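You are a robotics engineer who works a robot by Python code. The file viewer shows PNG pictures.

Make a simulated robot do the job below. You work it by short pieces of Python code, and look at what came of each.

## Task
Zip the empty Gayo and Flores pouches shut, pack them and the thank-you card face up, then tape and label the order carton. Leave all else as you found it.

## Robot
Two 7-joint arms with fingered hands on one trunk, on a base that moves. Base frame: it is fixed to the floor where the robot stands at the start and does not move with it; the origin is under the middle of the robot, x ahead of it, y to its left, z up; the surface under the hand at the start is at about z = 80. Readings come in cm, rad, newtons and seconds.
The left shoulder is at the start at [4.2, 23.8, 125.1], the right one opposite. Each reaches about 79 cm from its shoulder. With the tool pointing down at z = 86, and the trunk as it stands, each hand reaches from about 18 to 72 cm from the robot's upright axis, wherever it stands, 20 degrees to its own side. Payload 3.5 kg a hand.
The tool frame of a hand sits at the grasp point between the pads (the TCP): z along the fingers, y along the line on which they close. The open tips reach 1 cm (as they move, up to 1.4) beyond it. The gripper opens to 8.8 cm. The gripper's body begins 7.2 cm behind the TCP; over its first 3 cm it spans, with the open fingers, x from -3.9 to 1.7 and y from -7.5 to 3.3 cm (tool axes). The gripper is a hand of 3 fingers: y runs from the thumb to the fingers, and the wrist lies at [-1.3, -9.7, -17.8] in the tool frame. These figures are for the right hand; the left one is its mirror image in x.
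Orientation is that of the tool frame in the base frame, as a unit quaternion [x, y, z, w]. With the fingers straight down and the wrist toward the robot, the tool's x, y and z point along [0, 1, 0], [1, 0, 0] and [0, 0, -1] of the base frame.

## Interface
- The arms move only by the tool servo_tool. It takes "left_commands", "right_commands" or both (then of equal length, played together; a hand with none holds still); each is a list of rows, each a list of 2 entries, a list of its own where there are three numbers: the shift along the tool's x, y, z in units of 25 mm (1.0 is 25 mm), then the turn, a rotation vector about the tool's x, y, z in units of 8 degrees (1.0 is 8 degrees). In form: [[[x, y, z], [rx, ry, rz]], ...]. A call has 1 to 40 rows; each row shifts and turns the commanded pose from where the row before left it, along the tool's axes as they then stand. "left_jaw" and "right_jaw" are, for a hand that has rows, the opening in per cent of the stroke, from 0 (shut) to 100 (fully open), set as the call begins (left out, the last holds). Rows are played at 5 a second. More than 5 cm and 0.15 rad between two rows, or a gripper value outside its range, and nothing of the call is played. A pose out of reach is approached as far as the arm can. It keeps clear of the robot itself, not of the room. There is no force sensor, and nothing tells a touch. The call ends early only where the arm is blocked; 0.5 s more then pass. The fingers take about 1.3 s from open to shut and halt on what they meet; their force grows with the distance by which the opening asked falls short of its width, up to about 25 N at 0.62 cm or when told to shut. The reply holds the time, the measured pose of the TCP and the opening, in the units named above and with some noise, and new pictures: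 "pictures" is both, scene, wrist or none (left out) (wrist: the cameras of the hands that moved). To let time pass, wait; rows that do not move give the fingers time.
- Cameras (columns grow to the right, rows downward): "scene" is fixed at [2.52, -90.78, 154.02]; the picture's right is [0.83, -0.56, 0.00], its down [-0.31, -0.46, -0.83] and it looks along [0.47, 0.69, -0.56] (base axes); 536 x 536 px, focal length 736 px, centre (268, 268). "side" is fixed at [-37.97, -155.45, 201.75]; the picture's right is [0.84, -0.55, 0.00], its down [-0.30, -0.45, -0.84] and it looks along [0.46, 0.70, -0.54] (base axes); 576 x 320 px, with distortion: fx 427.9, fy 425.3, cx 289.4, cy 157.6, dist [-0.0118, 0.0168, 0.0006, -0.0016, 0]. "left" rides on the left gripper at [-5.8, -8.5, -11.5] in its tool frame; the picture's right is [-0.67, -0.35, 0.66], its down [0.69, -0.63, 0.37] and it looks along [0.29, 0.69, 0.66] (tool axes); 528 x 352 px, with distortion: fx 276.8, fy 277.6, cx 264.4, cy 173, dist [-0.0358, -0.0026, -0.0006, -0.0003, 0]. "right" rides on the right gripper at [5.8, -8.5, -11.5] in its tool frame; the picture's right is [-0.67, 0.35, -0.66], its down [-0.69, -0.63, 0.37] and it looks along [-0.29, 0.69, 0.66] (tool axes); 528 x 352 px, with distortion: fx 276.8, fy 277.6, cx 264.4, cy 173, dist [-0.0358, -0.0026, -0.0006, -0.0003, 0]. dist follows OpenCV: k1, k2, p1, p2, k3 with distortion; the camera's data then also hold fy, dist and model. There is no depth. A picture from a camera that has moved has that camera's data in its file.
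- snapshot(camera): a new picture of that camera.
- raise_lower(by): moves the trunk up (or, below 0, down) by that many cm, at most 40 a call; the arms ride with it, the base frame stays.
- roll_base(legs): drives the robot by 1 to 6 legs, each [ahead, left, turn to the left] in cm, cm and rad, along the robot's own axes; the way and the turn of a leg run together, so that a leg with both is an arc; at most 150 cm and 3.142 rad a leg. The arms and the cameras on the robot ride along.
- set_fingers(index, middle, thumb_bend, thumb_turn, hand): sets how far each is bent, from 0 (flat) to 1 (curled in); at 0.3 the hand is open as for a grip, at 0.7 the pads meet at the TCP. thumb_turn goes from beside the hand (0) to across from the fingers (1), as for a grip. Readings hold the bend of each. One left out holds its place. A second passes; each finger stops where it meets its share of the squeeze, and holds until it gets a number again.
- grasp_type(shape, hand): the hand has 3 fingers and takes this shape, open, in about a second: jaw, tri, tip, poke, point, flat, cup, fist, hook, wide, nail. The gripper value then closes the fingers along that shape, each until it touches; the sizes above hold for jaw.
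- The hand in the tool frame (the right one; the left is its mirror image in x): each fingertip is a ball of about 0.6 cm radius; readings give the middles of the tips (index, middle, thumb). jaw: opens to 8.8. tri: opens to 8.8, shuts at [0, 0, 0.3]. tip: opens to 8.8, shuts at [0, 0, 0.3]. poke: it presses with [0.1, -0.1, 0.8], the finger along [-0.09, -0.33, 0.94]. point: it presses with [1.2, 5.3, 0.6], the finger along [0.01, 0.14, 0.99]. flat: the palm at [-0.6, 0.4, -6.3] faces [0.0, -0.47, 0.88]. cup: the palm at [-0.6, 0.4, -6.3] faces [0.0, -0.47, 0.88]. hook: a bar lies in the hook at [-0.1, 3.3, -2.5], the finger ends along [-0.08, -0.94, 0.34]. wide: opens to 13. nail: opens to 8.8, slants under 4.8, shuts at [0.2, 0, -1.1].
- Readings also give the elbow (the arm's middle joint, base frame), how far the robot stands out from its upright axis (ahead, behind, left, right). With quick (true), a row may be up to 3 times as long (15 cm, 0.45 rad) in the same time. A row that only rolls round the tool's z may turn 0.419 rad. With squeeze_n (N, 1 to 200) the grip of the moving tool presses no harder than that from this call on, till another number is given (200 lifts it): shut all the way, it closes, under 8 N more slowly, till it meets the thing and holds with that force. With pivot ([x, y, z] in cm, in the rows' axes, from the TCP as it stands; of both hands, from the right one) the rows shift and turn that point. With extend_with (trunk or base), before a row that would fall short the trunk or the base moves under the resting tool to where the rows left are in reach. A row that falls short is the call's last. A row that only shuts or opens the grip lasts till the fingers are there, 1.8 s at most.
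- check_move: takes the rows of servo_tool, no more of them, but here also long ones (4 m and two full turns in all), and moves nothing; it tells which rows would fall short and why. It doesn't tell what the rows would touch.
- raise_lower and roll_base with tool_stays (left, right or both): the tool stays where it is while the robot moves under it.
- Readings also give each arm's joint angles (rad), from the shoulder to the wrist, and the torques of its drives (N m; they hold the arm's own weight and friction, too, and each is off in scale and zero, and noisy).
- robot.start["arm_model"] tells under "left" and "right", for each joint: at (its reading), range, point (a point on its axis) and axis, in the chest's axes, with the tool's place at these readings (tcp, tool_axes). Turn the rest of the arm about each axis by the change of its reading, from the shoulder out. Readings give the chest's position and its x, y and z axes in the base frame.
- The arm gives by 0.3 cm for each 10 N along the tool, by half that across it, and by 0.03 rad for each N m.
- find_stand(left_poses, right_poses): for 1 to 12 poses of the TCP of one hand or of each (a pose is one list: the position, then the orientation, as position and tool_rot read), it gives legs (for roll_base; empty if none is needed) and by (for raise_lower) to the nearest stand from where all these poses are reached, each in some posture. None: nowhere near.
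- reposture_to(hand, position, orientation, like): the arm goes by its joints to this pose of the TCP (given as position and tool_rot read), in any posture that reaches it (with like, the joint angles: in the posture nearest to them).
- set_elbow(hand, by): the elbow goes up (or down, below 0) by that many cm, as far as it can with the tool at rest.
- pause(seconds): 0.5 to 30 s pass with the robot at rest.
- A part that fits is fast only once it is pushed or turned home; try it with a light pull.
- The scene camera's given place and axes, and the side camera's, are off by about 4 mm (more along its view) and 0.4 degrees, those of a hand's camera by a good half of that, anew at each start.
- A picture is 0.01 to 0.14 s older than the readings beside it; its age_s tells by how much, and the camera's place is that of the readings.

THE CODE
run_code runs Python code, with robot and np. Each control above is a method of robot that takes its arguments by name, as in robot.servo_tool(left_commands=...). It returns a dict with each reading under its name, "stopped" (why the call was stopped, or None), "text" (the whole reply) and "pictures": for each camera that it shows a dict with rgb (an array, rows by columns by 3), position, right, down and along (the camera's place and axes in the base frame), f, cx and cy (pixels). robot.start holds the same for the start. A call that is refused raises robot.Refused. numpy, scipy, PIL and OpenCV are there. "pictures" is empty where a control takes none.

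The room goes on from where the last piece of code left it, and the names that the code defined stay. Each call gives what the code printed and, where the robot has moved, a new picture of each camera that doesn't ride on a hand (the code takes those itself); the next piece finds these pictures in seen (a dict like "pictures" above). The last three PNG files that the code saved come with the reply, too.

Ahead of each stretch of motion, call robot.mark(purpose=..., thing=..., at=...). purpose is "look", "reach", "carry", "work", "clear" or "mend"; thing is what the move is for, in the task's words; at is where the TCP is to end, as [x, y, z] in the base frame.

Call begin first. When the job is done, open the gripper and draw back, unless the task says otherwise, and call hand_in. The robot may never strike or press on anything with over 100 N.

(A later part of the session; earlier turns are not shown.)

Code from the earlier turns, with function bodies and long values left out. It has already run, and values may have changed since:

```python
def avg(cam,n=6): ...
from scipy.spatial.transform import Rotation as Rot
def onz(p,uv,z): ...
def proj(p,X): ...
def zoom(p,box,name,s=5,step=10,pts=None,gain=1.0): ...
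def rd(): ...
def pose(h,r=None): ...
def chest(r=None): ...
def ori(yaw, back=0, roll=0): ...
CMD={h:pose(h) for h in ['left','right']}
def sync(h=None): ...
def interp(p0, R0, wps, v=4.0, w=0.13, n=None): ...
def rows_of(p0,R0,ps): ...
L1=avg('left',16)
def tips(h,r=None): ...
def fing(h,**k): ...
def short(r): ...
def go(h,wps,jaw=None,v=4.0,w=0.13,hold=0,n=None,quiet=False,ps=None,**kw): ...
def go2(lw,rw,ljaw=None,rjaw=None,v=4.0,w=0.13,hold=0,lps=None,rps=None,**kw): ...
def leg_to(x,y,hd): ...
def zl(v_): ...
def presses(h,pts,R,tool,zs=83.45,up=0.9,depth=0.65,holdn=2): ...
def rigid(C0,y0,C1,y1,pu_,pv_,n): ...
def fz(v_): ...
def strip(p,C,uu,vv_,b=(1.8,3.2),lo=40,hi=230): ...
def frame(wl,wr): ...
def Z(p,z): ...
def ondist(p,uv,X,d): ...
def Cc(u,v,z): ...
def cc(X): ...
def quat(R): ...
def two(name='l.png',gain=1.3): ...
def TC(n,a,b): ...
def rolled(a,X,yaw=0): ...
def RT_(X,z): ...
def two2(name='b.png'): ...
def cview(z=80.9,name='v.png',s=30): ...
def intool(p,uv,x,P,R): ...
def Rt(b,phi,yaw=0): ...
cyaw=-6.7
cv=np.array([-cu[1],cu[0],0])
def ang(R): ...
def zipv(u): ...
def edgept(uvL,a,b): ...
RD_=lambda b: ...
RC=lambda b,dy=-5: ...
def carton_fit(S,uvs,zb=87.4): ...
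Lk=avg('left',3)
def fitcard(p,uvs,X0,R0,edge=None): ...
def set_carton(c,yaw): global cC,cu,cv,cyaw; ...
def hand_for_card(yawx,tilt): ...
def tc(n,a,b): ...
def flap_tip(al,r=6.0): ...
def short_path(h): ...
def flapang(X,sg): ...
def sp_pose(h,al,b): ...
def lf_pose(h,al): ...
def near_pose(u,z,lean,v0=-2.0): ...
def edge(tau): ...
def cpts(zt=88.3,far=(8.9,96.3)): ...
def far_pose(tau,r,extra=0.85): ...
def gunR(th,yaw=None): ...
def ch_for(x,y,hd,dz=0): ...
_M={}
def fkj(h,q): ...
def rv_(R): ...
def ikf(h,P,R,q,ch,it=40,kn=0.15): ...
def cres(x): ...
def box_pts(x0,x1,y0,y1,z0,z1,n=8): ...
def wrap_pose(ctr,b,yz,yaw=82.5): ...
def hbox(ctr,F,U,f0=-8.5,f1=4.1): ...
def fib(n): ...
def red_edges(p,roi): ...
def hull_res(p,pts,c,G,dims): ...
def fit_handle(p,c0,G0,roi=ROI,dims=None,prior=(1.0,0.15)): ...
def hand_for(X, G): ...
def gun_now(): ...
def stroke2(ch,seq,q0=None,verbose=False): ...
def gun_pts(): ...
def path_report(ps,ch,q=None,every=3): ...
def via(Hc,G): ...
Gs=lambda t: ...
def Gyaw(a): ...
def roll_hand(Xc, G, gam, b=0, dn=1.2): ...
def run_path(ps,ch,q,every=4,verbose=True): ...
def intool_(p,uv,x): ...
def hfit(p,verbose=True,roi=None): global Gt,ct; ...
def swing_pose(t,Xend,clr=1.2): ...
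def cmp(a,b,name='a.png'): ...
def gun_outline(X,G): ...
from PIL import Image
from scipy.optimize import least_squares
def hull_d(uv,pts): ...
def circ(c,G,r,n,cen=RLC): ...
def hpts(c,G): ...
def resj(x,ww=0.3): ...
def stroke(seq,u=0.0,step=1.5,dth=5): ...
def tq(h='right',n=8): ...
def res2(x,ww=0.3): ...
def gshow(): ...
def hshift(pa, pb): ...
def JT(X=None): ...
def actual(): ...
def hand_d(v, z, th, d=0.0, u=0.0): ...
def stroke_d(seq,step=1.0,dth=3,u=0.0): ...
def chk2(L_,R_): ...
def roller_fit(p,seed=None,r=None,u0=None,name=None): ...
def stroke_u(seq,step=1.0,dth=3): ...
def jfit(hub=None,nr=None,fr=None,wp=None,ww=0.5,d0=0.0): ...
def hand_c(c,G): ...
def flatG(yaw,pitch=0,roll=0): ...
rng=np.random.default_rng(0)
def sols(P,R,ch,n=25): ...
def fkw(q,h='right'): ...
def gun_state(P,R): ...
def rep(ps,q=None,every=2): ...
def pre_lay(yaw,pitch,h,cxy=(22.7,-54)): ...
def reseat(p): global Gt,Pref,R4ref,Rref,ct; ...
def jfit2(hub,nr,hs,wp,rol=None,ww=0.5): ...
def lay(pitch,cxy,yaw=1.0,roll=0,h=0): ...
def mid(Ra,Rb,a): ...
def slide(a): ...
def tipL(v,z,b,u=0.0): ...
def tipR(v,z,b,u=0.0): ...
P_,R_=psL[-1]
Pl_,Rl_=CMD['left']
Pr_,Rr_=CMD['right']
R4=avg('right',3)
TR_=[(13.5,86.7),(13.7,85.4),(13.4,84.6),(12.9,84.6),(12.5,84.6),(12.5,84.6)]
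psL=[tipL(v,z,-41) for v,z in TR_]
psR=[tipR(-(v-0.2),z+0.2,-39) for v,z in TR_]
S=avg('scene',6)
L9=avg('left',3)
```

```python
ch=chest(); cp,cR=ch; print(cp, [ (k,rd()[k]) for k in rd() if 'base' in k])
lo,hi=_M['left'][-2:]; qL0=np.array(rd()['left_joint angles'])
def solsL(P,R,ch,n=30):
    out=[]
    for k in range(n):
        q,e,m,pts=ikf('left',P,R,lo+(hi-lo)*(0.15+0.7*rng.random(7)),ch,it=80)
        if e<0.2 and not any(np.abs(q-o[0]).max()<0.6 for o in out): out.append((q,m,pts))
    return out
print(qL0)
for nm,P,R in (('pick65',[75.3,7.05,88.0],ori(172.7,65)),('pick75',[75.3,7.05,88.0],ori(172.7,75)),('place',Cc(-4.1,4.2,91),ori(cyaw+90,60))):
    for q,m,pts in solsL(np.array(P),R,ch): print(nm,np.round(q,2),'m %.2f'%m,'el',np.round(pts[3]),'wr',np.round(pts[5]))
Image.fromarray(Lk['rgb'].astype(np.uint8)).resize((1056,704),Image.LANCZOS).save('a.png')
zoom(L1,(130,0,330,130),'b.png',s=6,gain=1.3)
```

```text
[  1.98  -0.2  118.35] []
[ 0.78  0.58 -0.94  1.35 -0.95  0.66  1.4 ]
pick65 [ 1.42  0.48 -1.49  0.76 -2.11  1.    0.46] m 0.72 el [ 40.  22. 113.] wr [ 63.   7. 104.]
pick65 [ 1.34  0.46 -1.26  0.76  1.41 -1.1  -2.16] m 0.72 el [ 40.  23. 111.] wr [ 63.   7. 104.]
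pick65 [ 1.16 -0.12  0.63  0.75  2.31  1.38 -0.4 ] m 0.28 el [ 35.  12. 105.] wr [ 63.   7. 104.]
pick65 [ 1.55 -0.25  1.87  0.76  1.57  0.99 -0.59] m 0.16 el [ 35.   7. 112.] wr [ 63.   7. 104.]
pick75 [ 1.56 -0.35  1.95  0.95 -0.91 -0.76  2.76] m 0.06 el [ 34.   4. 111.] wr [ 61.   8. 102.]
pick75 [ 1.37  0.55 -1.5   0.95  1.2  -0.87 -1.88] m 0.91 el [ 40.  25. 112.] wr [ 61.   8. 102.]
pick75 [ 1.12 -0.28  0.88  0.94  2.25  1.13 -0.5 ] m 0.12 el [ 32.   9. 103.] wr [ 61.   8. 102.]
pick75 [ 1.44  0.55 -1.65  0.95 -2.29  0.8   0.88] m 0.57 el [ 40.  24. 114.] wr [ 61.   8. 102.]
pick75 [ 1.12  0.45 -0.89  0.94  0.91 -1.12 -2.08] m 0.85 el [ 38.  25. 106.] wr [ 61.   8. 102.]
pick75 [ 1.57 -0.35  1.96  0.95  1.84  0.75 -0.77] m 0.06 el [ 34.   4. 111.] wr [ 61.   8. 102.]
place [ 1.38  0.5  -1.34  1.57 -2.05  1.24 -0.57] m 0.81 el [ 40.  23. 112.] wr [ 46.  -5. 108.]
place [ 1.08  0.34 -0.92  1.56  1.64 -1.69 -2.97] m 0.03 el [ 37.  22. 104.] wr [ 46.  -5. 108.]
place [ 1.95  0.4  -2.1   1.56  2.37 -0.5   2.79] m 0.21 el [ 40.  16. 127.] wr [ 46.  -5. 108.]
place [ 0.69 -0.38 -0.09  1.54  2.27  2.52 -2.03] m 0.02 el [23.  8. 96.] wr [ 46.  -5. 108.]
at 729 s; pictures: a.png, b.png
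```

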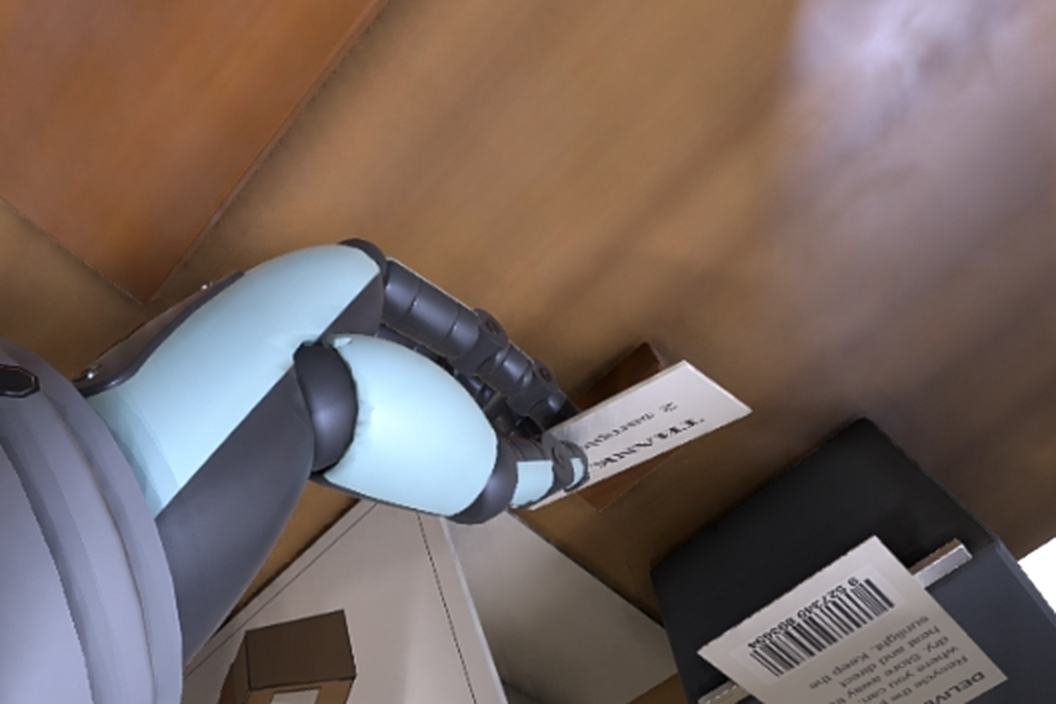

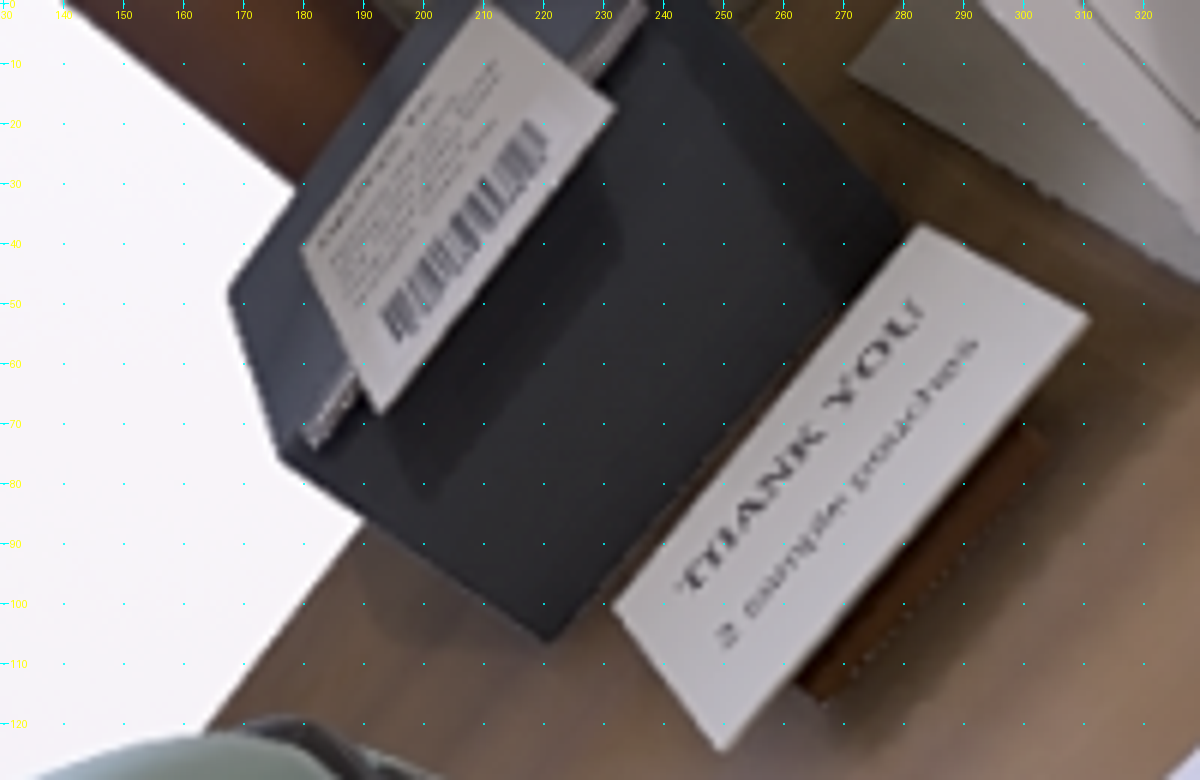

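```python
yawL=172.7; Rk=ori(yawL,86); Ppre=np.array([67.0,8.1,89.5])
pOut=tipL(14.5,86.5,-41); pUp=tipL(15.5,92,-35)
qa=ikf('left',*pUp,qL0,ch,kn=0.05)[0]; qb,e,m,pts=ikf('left',Ppre,Rk,np.array([1.2,0.55,-1.4,1.2,-2.2,0.8,0.8]),ch,kn=0.05); print(np.round(qb,2),e,m,np.round(pts[3]),np.round(pts[5]))
keys=[fkw(qa+(qb-qa)*t,'left')[:2] for t in (0.25,0.5,0.75)]
keys=[(P_+[0,0,max(0,92.5-P_[2])],R_) for P_,R_ in keys]
psL=interp(*CMD['left'],[pOut,pUp]+keys+[(Ppre,Rk)],v=3.2,w=0.135)
HP=np.array([[0,0,0.9],[0,4.8,-6.5],[0,-3.5,-3.5],[-5.8,-8.5,-11.5],[3.9,-7.5,-7.2],[3.9,3.3,-7.2]])
q=qL0
for i,(P_,R_) in enumerate(psL):
    q,e,m,pts=ikf('left',P_,R_,q,ch,it=14,kn=0.08); h_=P_+HP@R_.T
    if i%2==0 or i==len(psL)-1: print(i,'e%.1f m%.2f'%(e,m),np.round(q,1),'tcp',np.round(P_),'low %.1f'%h_[:,2].min(),'cam',np.round(h_[3]),'wr',np.round(pts[5]),'el',np.round(pts[3]))
psR=interp(*CMD['right'],[tipR(-14.3,86.5,-39),tipR(-14,91,-37,-1),tipR(-8,93,-35,-4.1)],v=2.2,w=0.1); psR+=[psR[-1]]*(len(psL)-len(psR))
print(len(psL),chk2(psL,psR))
```

```text
[ 1.65  0.7  -2.08  1.57 -2.84  0.92  1.81] 2.354122256795878 0.020000000000000018 [ 41.  27. 121.] [ 50.   9. 100.]
0 e0.0 m1.06 [ 0.8  0.7 -0.9  1.4 -0.9  0.7  1.4] tcp [51. -6. 87.] low 86.1 cam [44.  8. 90.] wr [51. 13. 94.] el [ 32.  34. 100.]
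2 e0.0 m0.91 [ 1.   0.8 -1.1  1.6 -1.   0.6  1.7] tcp [51. -5. 92.] low 91.5 cam [44.  8. 97.] wr [ 51.  14. 101.] el [ 34.  36. 106.]
4 e0.0 m0.87 [ 1.1  0.9 -1.2  1.6 -1.1  0.6  1.8] tcp [50. -4. 92.] low 91.5 cam [44.  9. 98.] wr [ 51.  12. 104.] el [ 36.  36. 110.]
6 e0.0 m0.82 [ 1.3  0.9 -1.3  1.7 -1.3  0.6  1.8] tcp [50. -4. 92.] low 91.6 cam [45.  9. 99.] wr [ 50.  11. 107.] el [ 37.  35. 114.]
8 e0.0 m0.79 [ 1.4  0.9 -1.4  1.7 -1.4  0.7  1.9] tcp [50. -3. 92.] low 91.7 cam [ 45.  10. 101.] wr [ 50.   9. 109.] el [ 38.  34. 117.]
10 e0.0 m0.78 [ 1.5  0.9 -1.5  1.7 -1.6  0.7  1.8] tcp [52. -1. 92.] low 91.7 cam [ 46.  11. 102.] wr [ 50.   9. 110.] el [ 39.  34. 119.]
12 e0.0 m0.75 [ 1.6  0.9 -1.6  1.8 -1.7  0.8  1.8] tcp [53.  1. 92.] low 91.7 cam [ 47.  11. 103.] wr [ 49.   8. 111.] el [ 39.  33. 122.]
14 e0.0 m0.76 [ 1.6  0.9 -1.7  1.8 -1.9  0.9  1.8] tcp [55.  3. 92.] low 91.8 cam [ 49.  12. 103.] wr [ 49.   7. 111.] el [ 39.  32. 123.]
16 e0.0 m0.77 [ 1.7  0.9 -1.8  1.7 -2.1  0.9  1.7] tcp [58.  5. 92.] low 92.0 cam [ 51.  13. 103.] wr [ 49.   7. 111.] el [ 39.  31. 124.]
18 e0.0 m0.56 [ 1.7  0.8 -1.9  1.7 -2.3  0.9  1.7] tcp [60.  6. 92.] low 90.9 cam [ 53.  14. 103.] wr [ 49.   8. 109.] el [ 40.  30. 124.]
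20 e0.0 m0.30 [ 1.7  0.8 -1.9  1.7 -2.6  0.9  1.7] tcp [63.  7. 91.] low 88.5 cam [ 54.  14. 101.] wr [ 49.   8. 106.] el [ 40.  29. 122.]
22 e0.0 m0.04 [ 1.6  0.7 -2.   1.6 -2.8  0.9  1.7] tcp [66.  8. 90.] low 86.2 cam [ 56.  15. 100.] wr [ 50.   8. 102.] el [ 40.  28. 121.]
23 e2.3 m0.02 [ 1.7  0.7 -2.1  1.6 -2.8  0.9  1.8] tcp [67.  8. 90.] low 85.2 cam [57. 15. 99.] wr [ 50.   9. 100.] el [ 41.  27. 121.]
24 ['left hand would fall short: row 24 (row 24: joint 5 at its end (1 is at the shoulder); short by 0.3 cm and 0.035 rad; another posture of the arm reaches the last pose; wi']
at 731 s; pictures: scene, side
```

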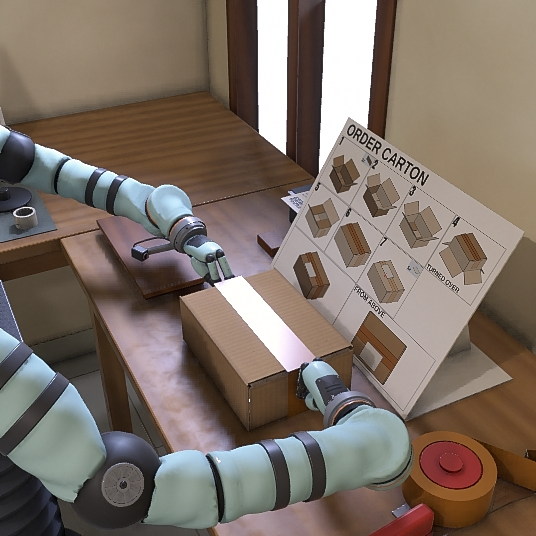

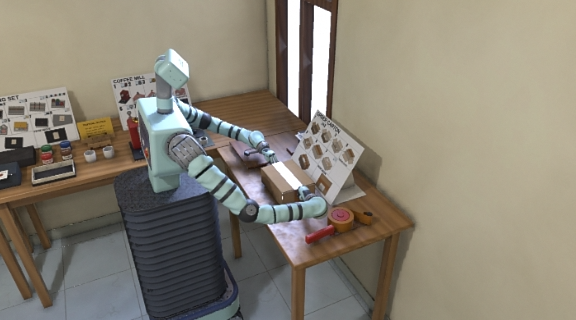

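```python
def pathL(ps,q,every=0):
    ms=[];es=[]
    for i,(P_,R_) in enumerate(ps):
        q,e,m,pts=ikf('left',P_,R_,q,ch,it=14,kn=0.08); ms.append(m); es.append(e); h_=P_+HP@R_.T
        if every and (i%every==0 or i==len(ps)-1): print(i,'e%.1f m%.2f'%(e,m),np.round(q,1),'tcp',np.round(P_),'low %.1f'%h_[:,2].min(),'cam',np.round(h_[3]),'wr',np.round(pts[5]),'el',np.round(pts[3]))
    return q,max(es),min(ms)
for b in (70,74,78):
    Rk=ori(yawL,b); Ppre=np.array([68.5,7.95,89.5])
    qb=ikf('left',Ppre,Rk,np.array([1.4,0.6,-1.6,1.3,-2.3,0.9,1.0]),ch,kn=0.03)[0]
    keys=[fkw(qa+(qb-qa)*t,'left')[:2] for t in (0.25,0.5,0.75)]; keys=[(P_+[0,0,max(0,92-P_[2])],R_) for P_,R_ in keys]
    ps=interp(*CMD['left'],[pOut,pUp]+keys+[(Ppre,Rk)],v=3.2,w=0.135); ps2=interp(Ppre,Rk,[(np.array([75.5,7.05,87.6]),Rk),(np.array([68,8,92]),Rk)],v=2)
    q,e,m=pathL(ps,qL0); q2,e2,m2=pathL(ps2,q); print(b,len(ps),np.round(q,2),'%.1f %.2f | %.1f %.2f'%(e,m,e2,m2),robot.check_move(left_commands=rows_of(*CMD['left'],ps+ps2))['text'].split('\n')[0][:150])
```

```text
70 23 [ 1.6   0.72 -1.87  1.39 -2.3   0.87  1.16] 0.0 0.56 | 0.0 0.56 every row is in reach
74 23 [ 1.6   0.73 -1.9   1.43 -2.45  0.85  1.31] 0.0 0.41 | 0.0 0.43 every row is in reach
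78 23 [ 1.6   0.73 -1.93  1.46 -2.6   0.85  1.45] 0.0 0.26 | 0.0 0.28 every row is in reach
at 734 s; pictures: scene, side
```

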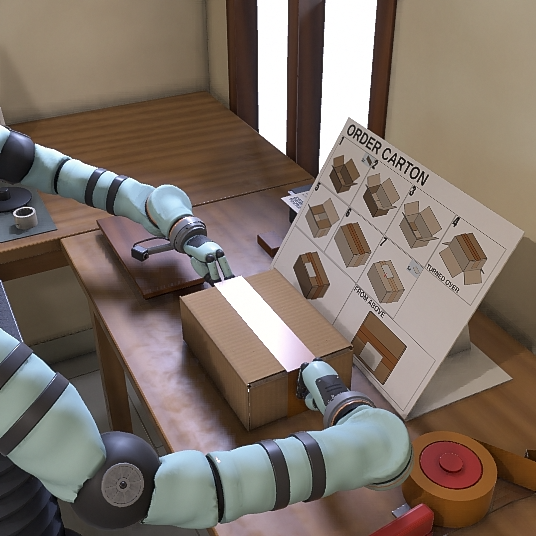

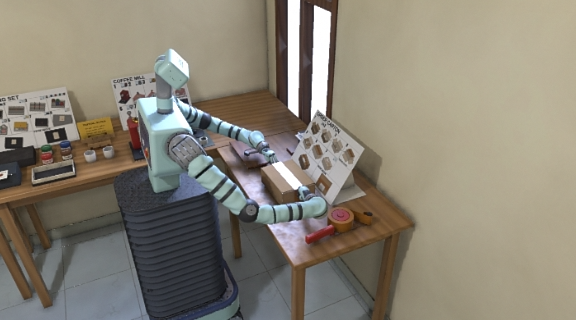

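```python
Rk=ori(yawL,77); Ppre=np.array([69.0,7.9,89.0])
qb=ikf('left',Ppre,Rk,np.array([1.4,0.6,-1.6,1.3,-2.3,0.9,1.0]),ch,kn=0.03)[0]
keys=[fkw(qa+(qb-qa)*t,'left')[:2] for t in (0.25,0.5,0.75)]; keys=[(P_+[0,0,max(0,92-P_[2])],R_) for P_,R_ in keys]
robot.mark(purpose='clear',thing='order carton',at=list(map(float,pOut[0])))
r=go2([tipL(13.6,84.7,-41),pOut],[tipR(-13.4,84.9,-39),tipR(-14.3,86.5,-39)])
psL=interp(*CMD['left'],[pUp]+keys+[(Ppre,Rk)],v=3.2,w=0.135); pathL(psL,np.array(rd()['left_joint angles']),every=4)
psR=interp(*CMD['right'],[tipR(-14,91,-37,-1),tipR(-8,93,-35,-4.1)],v=2.0,w=0.1); psR+=[psR[-1]]*(len(psL)-len(psR))
print(len(psL),chk2(psL,psR))
robot.mark(purpose='reach',thing='label',at=[75.4,7.05,87.6])
r=go2(None,None,lps=psL,rps=psR,ljaw=22)
r=fing('left',index=0.69,middle=0.69,thumb_bend=0.55)
L9=avg('left',5); S=avg('scene',6)
Image.fromarray((255*(L9['rgb']/255.)**(1/1.2)).astype(np.uint8)).resize((1056,704),Image.LANCZOS).save('a.png'); zoom(S,(220,140,340,260),'b.png',s=8,gain=1.3,pts=tips('left'))
```

```text
left t 735.0 pos [51.06 -5.69 86.28] err [ 0.22 -0.1  -0.46] rot err deg [0.7  0.59 0.24] w 0.02 bend [0.71, 0.74, 0.71, 1.0] tips [[-0.52, -0.1, 0.26], [0.89, -0.49, -0.07], [0.12, 0.56, -0.11]] 
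  q [0.782, 0.66, -0.939, 1.419, -0.942, 0.667, 1.435] tq [11.63, 4.98, 4.52, 3.11, 0.26, 0.22, 0.0] elbow [31.95, 33.88, 100.31] stopped None
right t 735.0 pos [ 48.12 -34.29  85.95] err [ 0.17 -0.23 -0.79] rot err deg [-0.46  0.66 -0.33] w 0.02 bend [0.7, 0.72, 0.7, 1.0] tips [[0.61, 0.21, 0.3], [-0.89, -0.16, 0.16], [-0.09, 0.31, 0.13]] 
  q [0.574, 0.709, -0.155, 0.976, 2.628, -1.82, -1.079] tq [8.89, 5.31, 4.57, 4.36, 0.82, 0.19, 0.05] elbow [17.07, -43.82, 99.44] stopped None
0 e0.0 m1.00 [ 0.9  0.7 -1.   1.5 -1.   0.6  1.6] tcp [51. -5. 89.] low 88.8 cam [44.  8. 93.] wr [51. 14. 98.] el [ 33.  35. 103.]
4 e0.0 m0.89 [ 1.1  0.9 -1.2  1.6 -1.2  0.6  1.7] tcp [52. -4. 92.] low 91.3 cam [46.  9. 98.] wr [ 52.  12. 105.] el [ 36.  36. 111.]
8 e0.0 m0.87 [ 1.3  0.9 -1.4  1.6 -1.4  0.7  1.6] tcp [54. -1. 92.] low 91.2 cam [48. 11. 99.] wr [ 52.  11. 108.] el [ 38.  35. 116.]
12 e0.0 m0.88 [ 1.5  0.9 -1.6  1.6 -1.7  0.8  1.5] tcp [57.  2. 92.] low 91.3 cam [ 52.  13. 101.] wr [ 52.   9. 110.] el [ 39.  33. 119.]
16 e0.0 m0.84 [ 1.6  0.9 -1.7  1.6 -2.   0.8  1.4] tcp [62.  5. 92.] low 91.5 cam [ 56.  14. 102.] wr [ 53.   9. 109.] el [ 40.  31. 122.]
20 e0.0 m0.43 [ 1.6  0.7 -1.9  1.5 -2.4  0.8  1.4] tcp [68.  7. 90.] low 86.9 cam [ 60.  15. 101.] wr [ 54.   8. 104.] el [ 40.  28. 120.]
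21 e0.0 m0.31 [ 1.6  0.7 -1.9  1.4 -2.6  0.8  1.4] tcp [69.  8. 89.] low 85.8 cam [ 61.  15. 100.] wr [ 54.   9. 102.] el [ 41.  28. 119.]
22 ['every row is in reach']
left t 740.1 pos [69.15  7.68 88.63] err [ 0.15 -0.22 -0.37] rot err deg [0.73 0.76 0.07] w 0.92 bend [0.73, 0.75, 0.78, 1.0] tips [[-0.48, 0.01, -0.1], [0.94, -0.22, -0.34], [0.0, 0.56, -0.45]] 
  q [1.607, 0.691, -1.958, 1.407, -2.524, 0.824, 1.417] tq [14.76, 5.4, 4.1, -1.28, -0.29, 0.0, -0.04] elbow [40.86, 27.17, 119.63] stopped None
right t 740.1 pos [ 44.74 -27.36  92.58] err [ 0.23 -0.   -0.66] rot err deg [-0.5   0.61 -0.06] w 0.02 bend [0.7, 0.72, 0.7, 1.0] tips [[0.61, 0.21, 0.3], [-0.89, -0.16, 0.16], [-0.09, 0.31, 0.13]] 
  q [0.415, 0.787, -0.154, 1.571, 2.433, -1.522, -0.813] tq [7.36, 5.06, 5.96, 4.55, 0.76, 0.23, 0.04] elbow [12.12, -45.71, 98.7] stopped None
left t 741.0 bend [0.74, 0.76, 0.79, 1.0] w 0.01 tips [[-0.44, -0.3, -0.14], [0.96, -0.41, -0.45], [0.04, 0.16, -0.26]] None
at 742 s; pictures: scene, side, a.png, b.png
```

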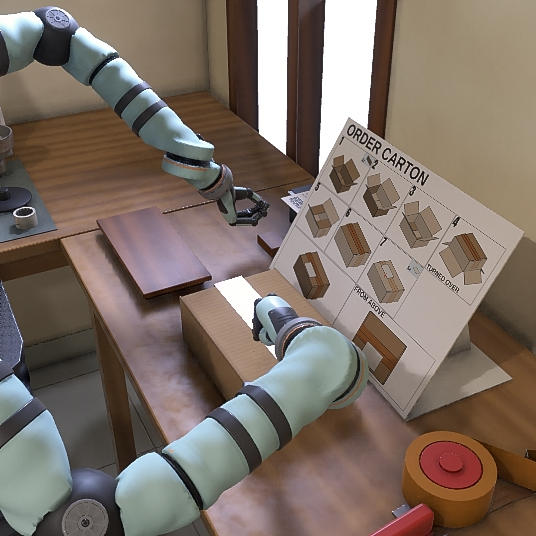

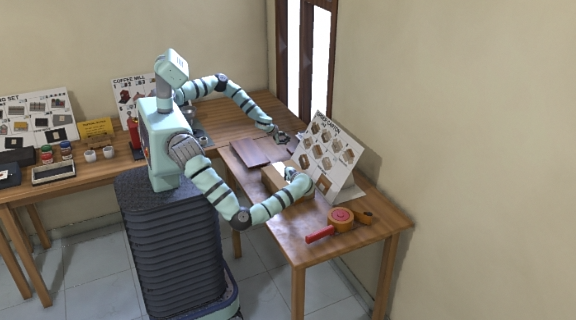

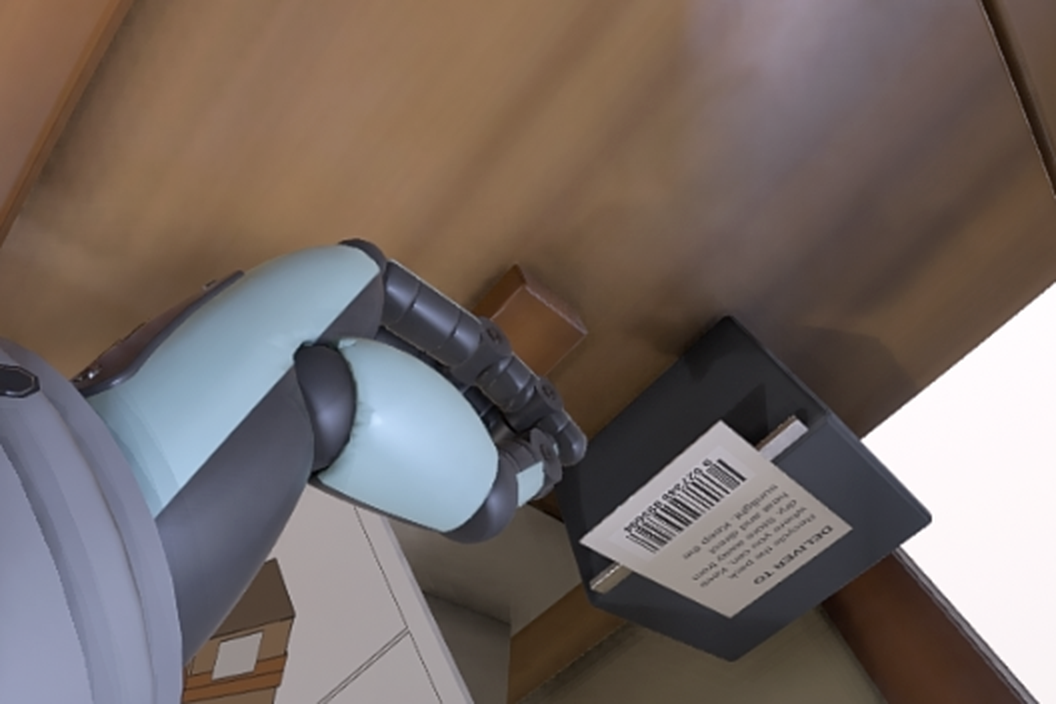

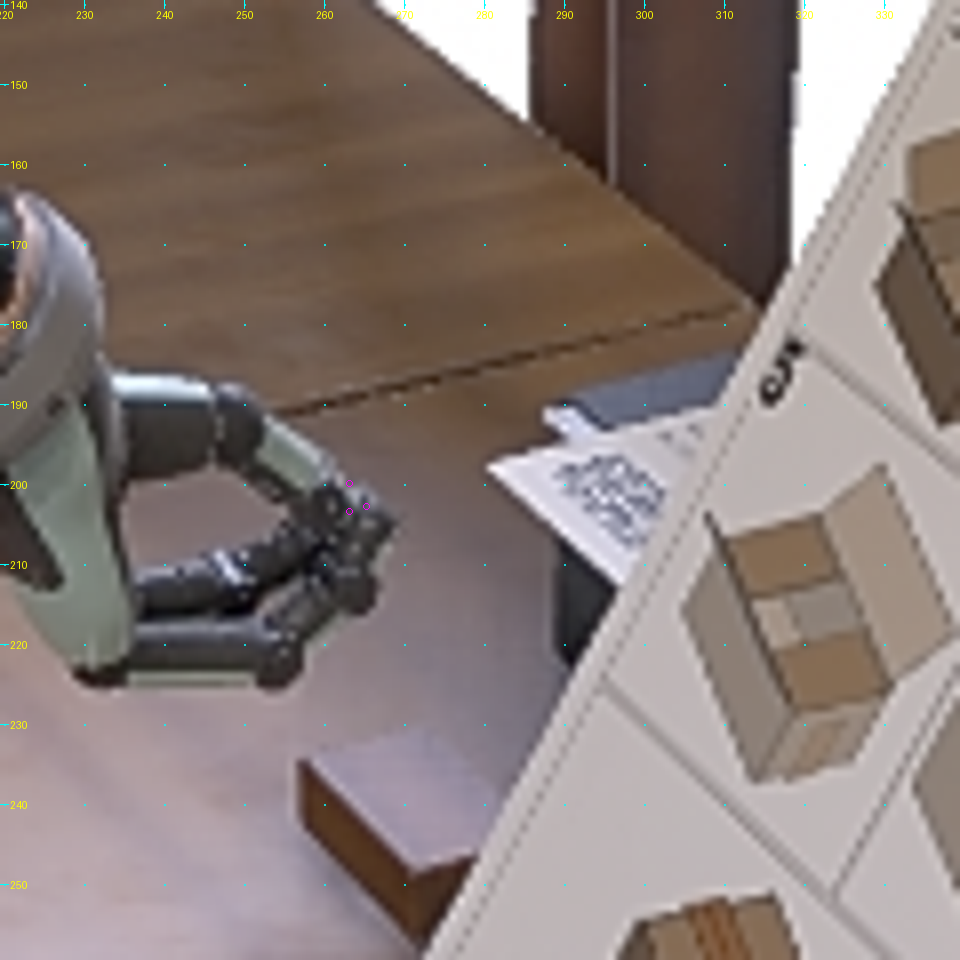

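```python
robot.mark(purpose='mend',thing='label',at=list(map(float,CMD['left'][0])))
r=go('left',None,ps=[CMD['left']],jaw=60,squeeze_n=200); print(rd()['left_shape'])
L9=avg('left',3); Image.fromarray((255*(L9['rgb']/255.)**(1/1.2)).astype(np.uint8)).resize((1056,704),Image.LANCZOS).save('a.png')
```

```text
left t 743.5 pos [69.08  7.58 88.71] err [ 0.08 -0.32 -0.29] rot err deg [0.6  0.66 0.08] w 5.14 bend [0.46, 0.46, 0.47, 1.0] tips [[-0.5, 3.22, 0.34], [1.07, 3.21, 0.35], [-0.01, -3.34, 0.36]] 
  q [1.607, 0.691, -1.958, 1.408, -2.525, 0.826, 1.421] tq [14.31, 4.72, 3.92, -1.29, -0.36, -0.03, -0.02] elbow [40.86, 27.17, 119.63] stopped None
jaw
at 744 s; pictures: scene, side, a.png
```

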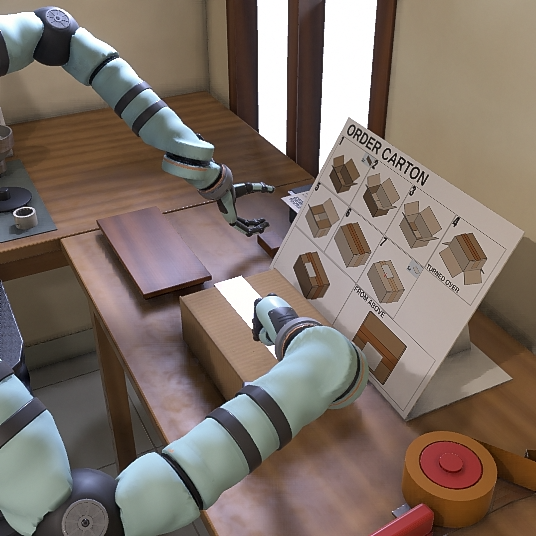

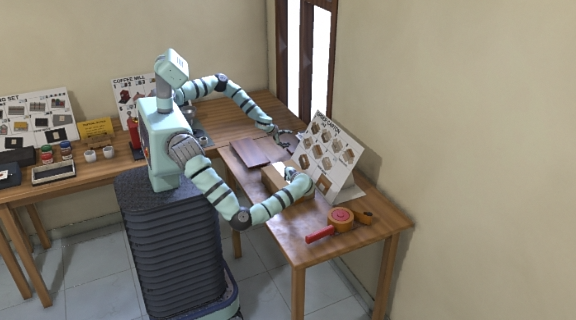

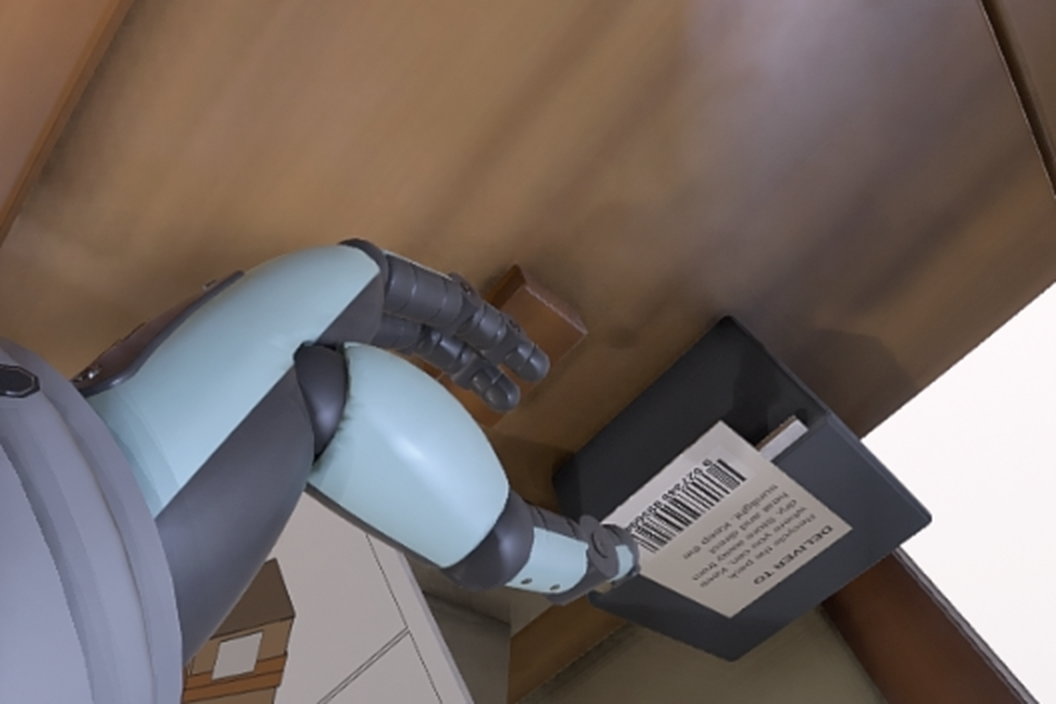

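```python
robot.mark(purpose='reach',thing='label',at=[75.4,7.05,87.6])
r=fing('left',index=0.69,middle=0.69,thumb_bend=0.54)
L9=avg('left',8)
zoom(L9,(270,190,440,320),'a.png',s=8,gain=1.2,pts=tips('left'))
zoom(Lk,(335,255,515,352),'b.png',s=7,gain=1.2)
```

```text
left t 745.1 bend [0.68, 0.68, 0.55, 1.0] w 1.69 tips [[-0.51, 0.67, 0.35], [0.98, 0.77, 0.37], [-0.11, -2.4, 0.27]] None
at 746 s; pictures: scene, side, a.png, b.png
```

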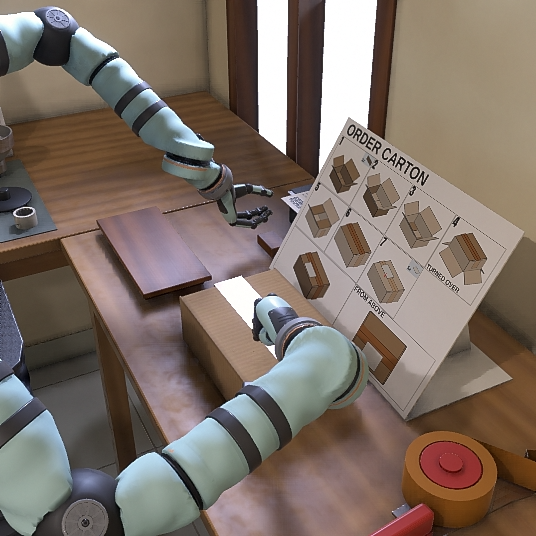

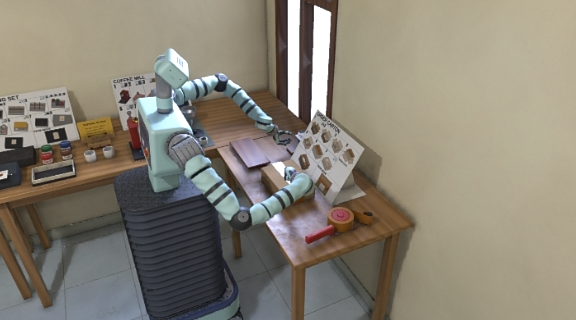

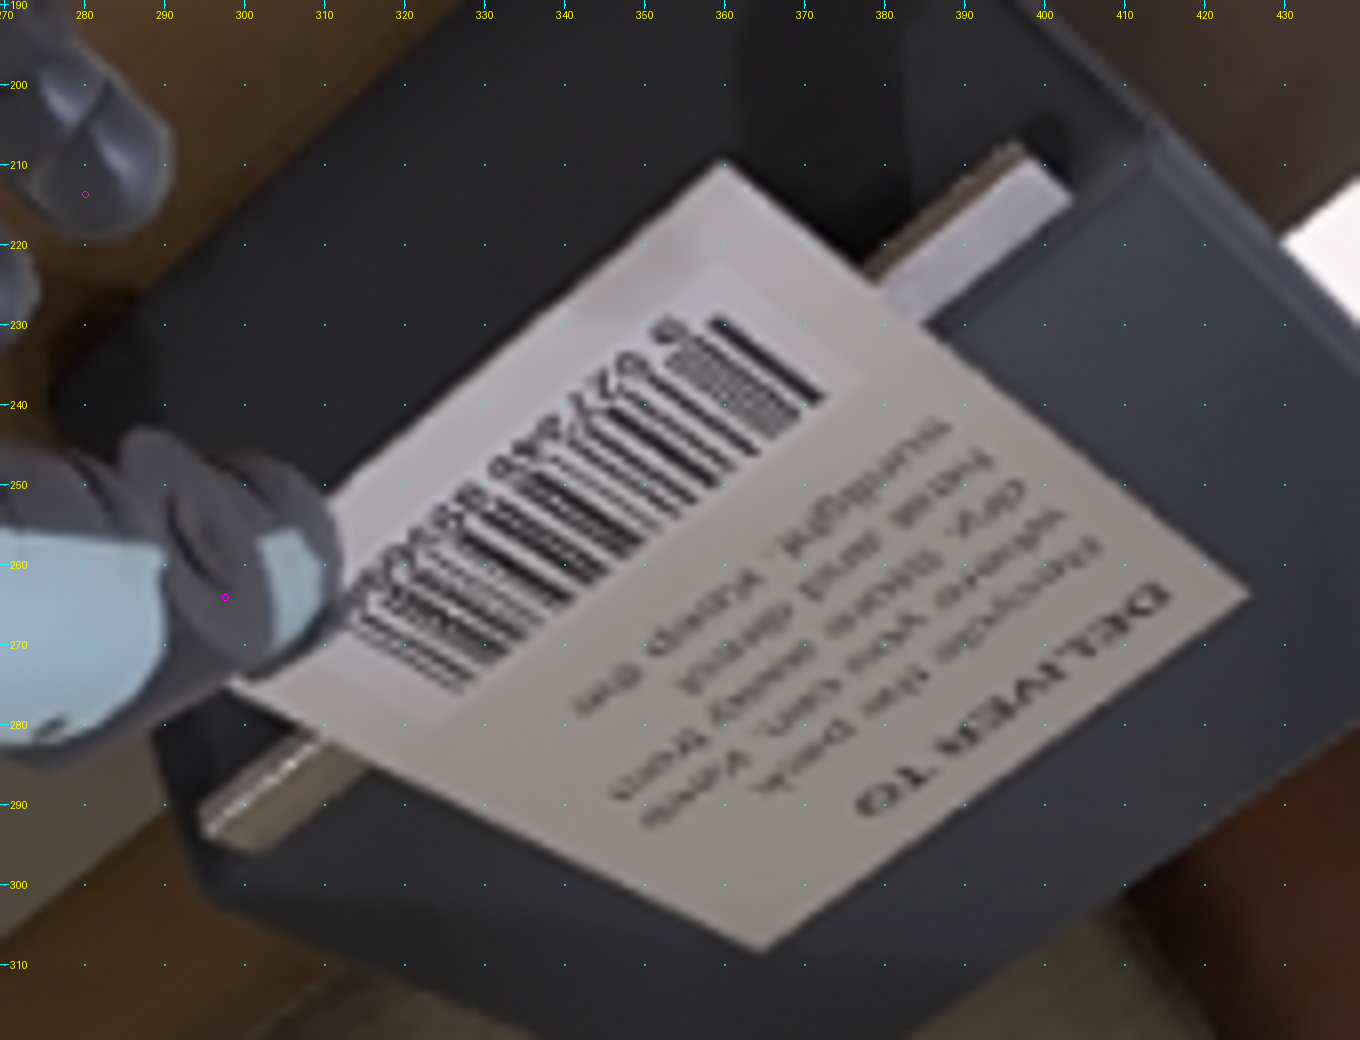

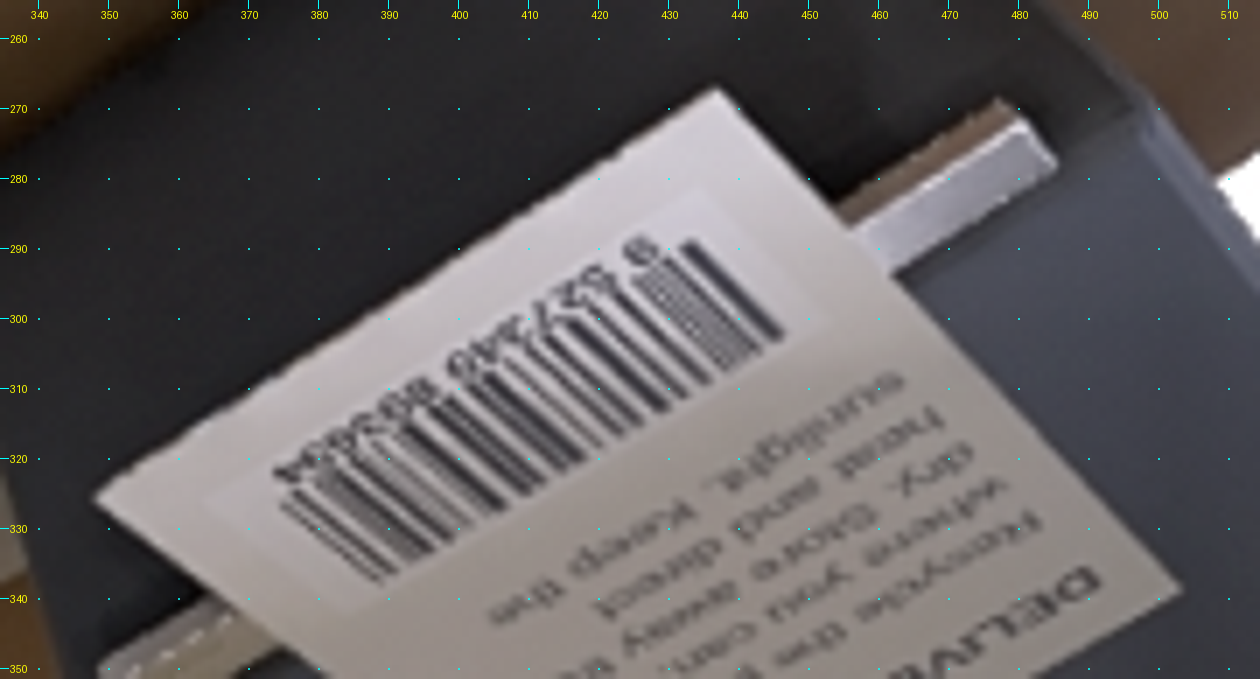

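```python
Lpre=L9
obs=[(Lpre,0,(360,209)),(Lpre,1,(289,270)),(Lpre,2,(426,263.7)),(Lpre,3,(364.7,308.7)),(Lk,0,(436.8,267)),(Lk,1,(347.5,325.5)),(Lk,2,(503.6,338.8)),(L1,0,(193,68.7)),(L1,1,(232.3,17)),(L1,2,(179.5,41.5)),(S,0,np.array([280.3,197.8])-[2.0,2.5])]
def lab(x): # centre, yaw, pitch, roll, L, W -> NL,NR,FL,FR
    Rr=Rot.from_euler('ZYX',x[3:6]).as_matrix(); return x[:3]+np.array([[-1,1,0],[-1,-1,0],[1,1,0],[1,-1,0]])*[x[6]/2,x[7]/2,0]@Rr.T
f=lambda x:np.r_[np.concatenate([(proj(p,lab(x)[k])[0]-np.array(px))*(0.5 if p is not S else 0.6) for p,k,px in obs]),x[4:6]/0.02]
s=least_squares(f,[79.2,6.5,87.3,-0.127,0,0,10.2,6.7]); print(np.round(s.x,3),np.round(s.fun,1)); LB=lab(s.x); print(np.round(LB,2))
for z_ in (87.0,87.3,87.6):
    Q=np.array([onz(Lpre,px,z_) for _,k,px in obs[:4]]); print(z_,np.round(Q[:,:2],2).tolist(),'W %.2f L %.2f'%(np.linalg.norm(Q[0]-Q[1]),np.linalg.norm(Q[0]-Q[2])))
print('bar front',np.round(onz(Lpre,(398.5,209.5),87.2),2),np.round(onz(Lpre,(295,293.5),87.2),2)); print(np.round(tips('left'),2))
```

```text
[78.67  6.6  87.48 -0.13 -0.01 -0.    9.92  6.51] [-0.3 -0.2 -0.4 -0.1  0.  -0.3 -0.  -0.3  0.3  0.4  0.1  0.4  0.2  0.4  0.2  0.2 -0.   0.5  0.6  0.2 -0.  -0.1 -0.4 -0.2]
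[[74.16 10.45 87.43]
 [73.34  4.   87.46]
 [84.    9.2  87.5 ]
 [83.18  2.74 87.53]]
87.0 [[74.7, 10.31], [73.88, 3.62], [85.02, 8.93], [84.23, 2.16]] W 6.74 L 10.42
87.3 [[74.37, 10.41], [73.57, 3.88], [84.45, 9.06], [83.68, 2.45]] W 6.58 L 10.17
87.6 [[74.04, 10.51], [73.26, 4.14], [83.88, 9.2], [83.12, 2.75]] W 6.42 L 9.93
bar front [77.16 11.68 87.2 ] [75.89  1.79 87.2 ]
[[69.32  8.07 87.98]
 [69.13  6.59 87.87]
 [69.92  7.56 90.98]]
at 746 s; pictures: none, as the robot has not moved
```

```python
dl=np.array([np.cos(-0.127),np.sin(-0.127),0]); e0=(LB[0]+LB[1])/2
ft=np.array([0.15,0.72,0.36]); errL=pose('left')[0]-CMD['left'][0]
def under(depth,clear): return (e0+dl*depth+[0,0,-0.6-clear]-Rk@ft-errL,Rk)
r=go('left',[under(-1.8,0.55),under(1.4,0.5)+(1.2,)],v=2.0)
print(np.round(tips('left'),2),'target',np.round(e0+dl*1.4+[0,0,-1.1],2))
L9=avg('left',4); S=avg('scene',5)
zoom(L9,(200,150,440,320),'a.png',s=5,gain=1.3,pts=np.vstack([tips('left'),LB])); zoom(S,(240,160,330,240),'b.png',s=10,gain=1.3)
```

```text
left t 749.2 pos [75.03  7.35 86.97] err [ 0.14 -0.19 -0.45] rot err deg [0.57 0.84 0.14] w 1.68 bend [0.69, 0.68, 0.55, 1.0] tips [[-0.51, 0.67, 0.35], [1.01, 0.7, 0.42], [-0.11, -2.4, 0.27]] 
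  q [1.543, 0.538, -1.939, 0.998, -2.208, 0.658, 1.129] tq [15.61, 5.64, 3.64, -1.98, -0.31, 0.0, 0.0] elbow [40.81, 23.39, 116.13] stopped None
[[75.27  7.84 86.24]
 [75.14  6.32 86.18]
 [75.87  7.34 89.24]] target [75.14  7.05 86.34]
at 750 s; pictures: scene, side, a.png, b.png
```

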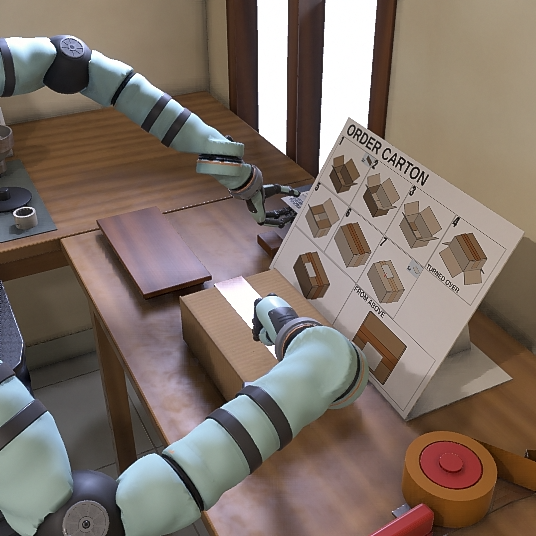

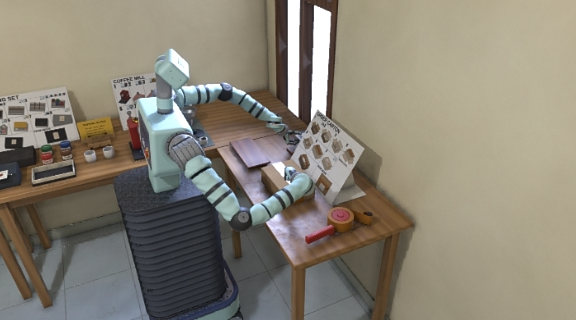

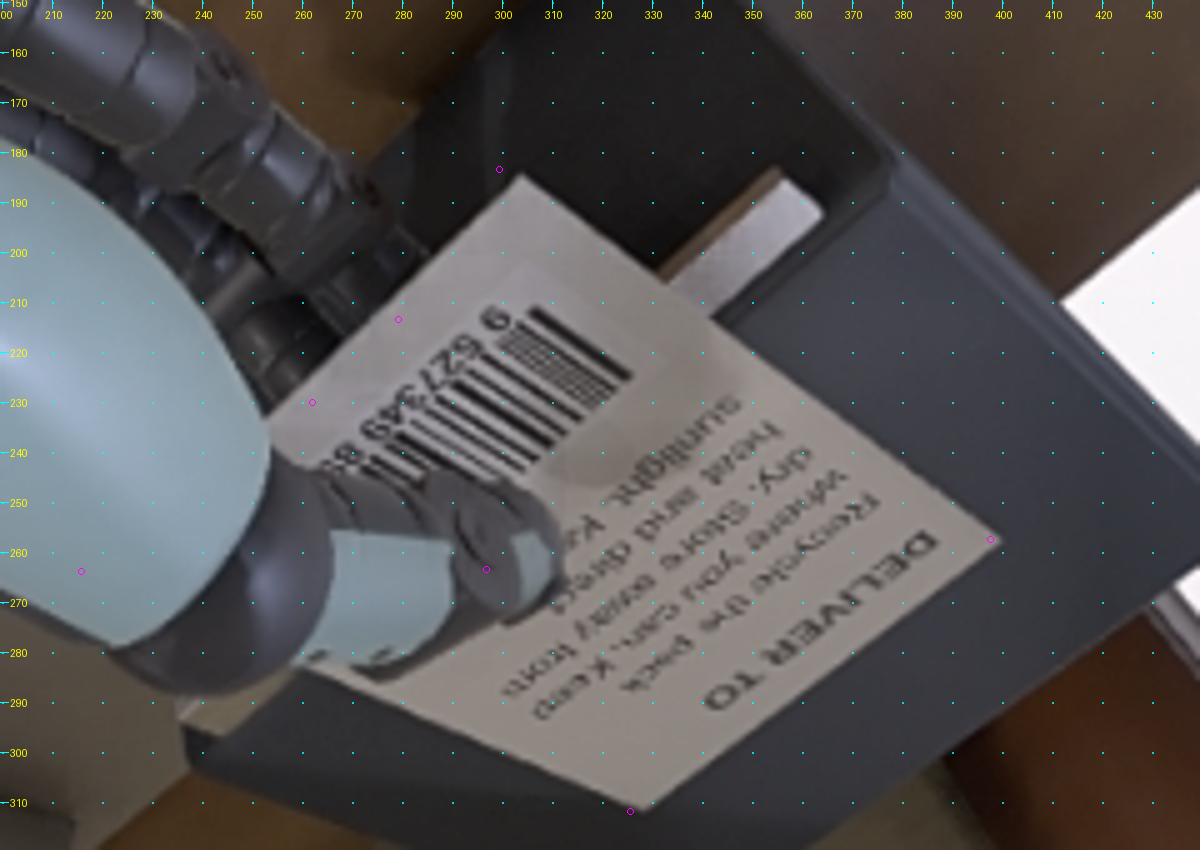

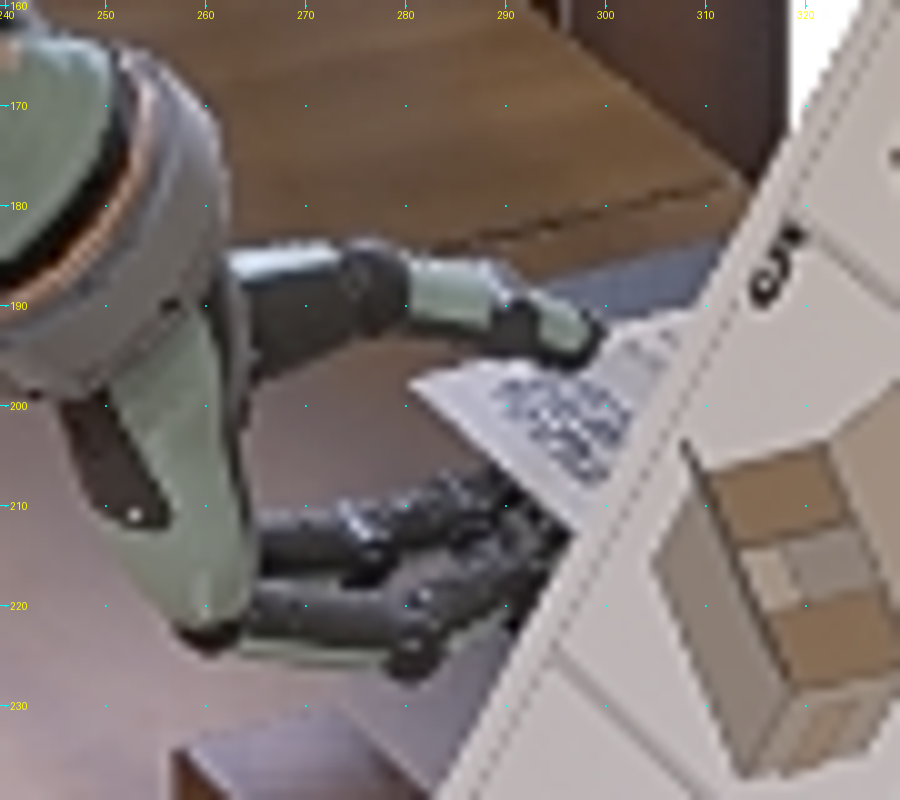

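```python
r=go('left',[(CMD['left'][0]+dl*0.15+[0,0,0.6],Rk)],v=0.35); print(np.round(tips('left'),2))
r=fing('left',thumb_bend=0.72); print(np.round(tips('left'),2))
L9=avg('left',4); S=avg('scene',5)
zoom(L9,(200,150,440,320),'a.png',s=5,gain=1.3,pts=np.vstack([tips('left'),LB])); zoom(S,(240,160,330,240),'b.png',s=10,gain=1.3)
```

```text
left t 753.0 pos [75.28  7.29 87.4 ] err [ 0.24 -0.23 -0.62] rot err deg [0.5  0.66 0.21] w 1.68 bend [0.69, 0.68, 0.55, 1.0] tips [[-0.51, 0.67, 0.35], [1.01, 0.7, 0.42], [-0.11, -2.4, 0.27]] 
  q [1.552, 0.541, -1.937, 1.0, -2.196, 0.663, 1.115] tq [15.4, 5.51, 3.55, -1.87, -0.26, -0.07, -0.04] elbow [40.78, 23.48, 116.56] stopped None
[[75.52  7.78 86.67]
 [75.4   6.26 86.61]
 [76.12  7.28 89.67]]
left t 754.3 bend [0.68, 0.68, 0.72, 1.0] w 0.0 tips [[-0.51, 0.67, 0.35], [1.01, 0.7, 0.42], [-0.18, -0.41, 0.16]] None
[[75.45  7.87 86.93]
 [75.33  6.35 86.87]
 [75.48  7.52 88.02]]
at 755 s; pictures: scene, side, a.png, b.png
```

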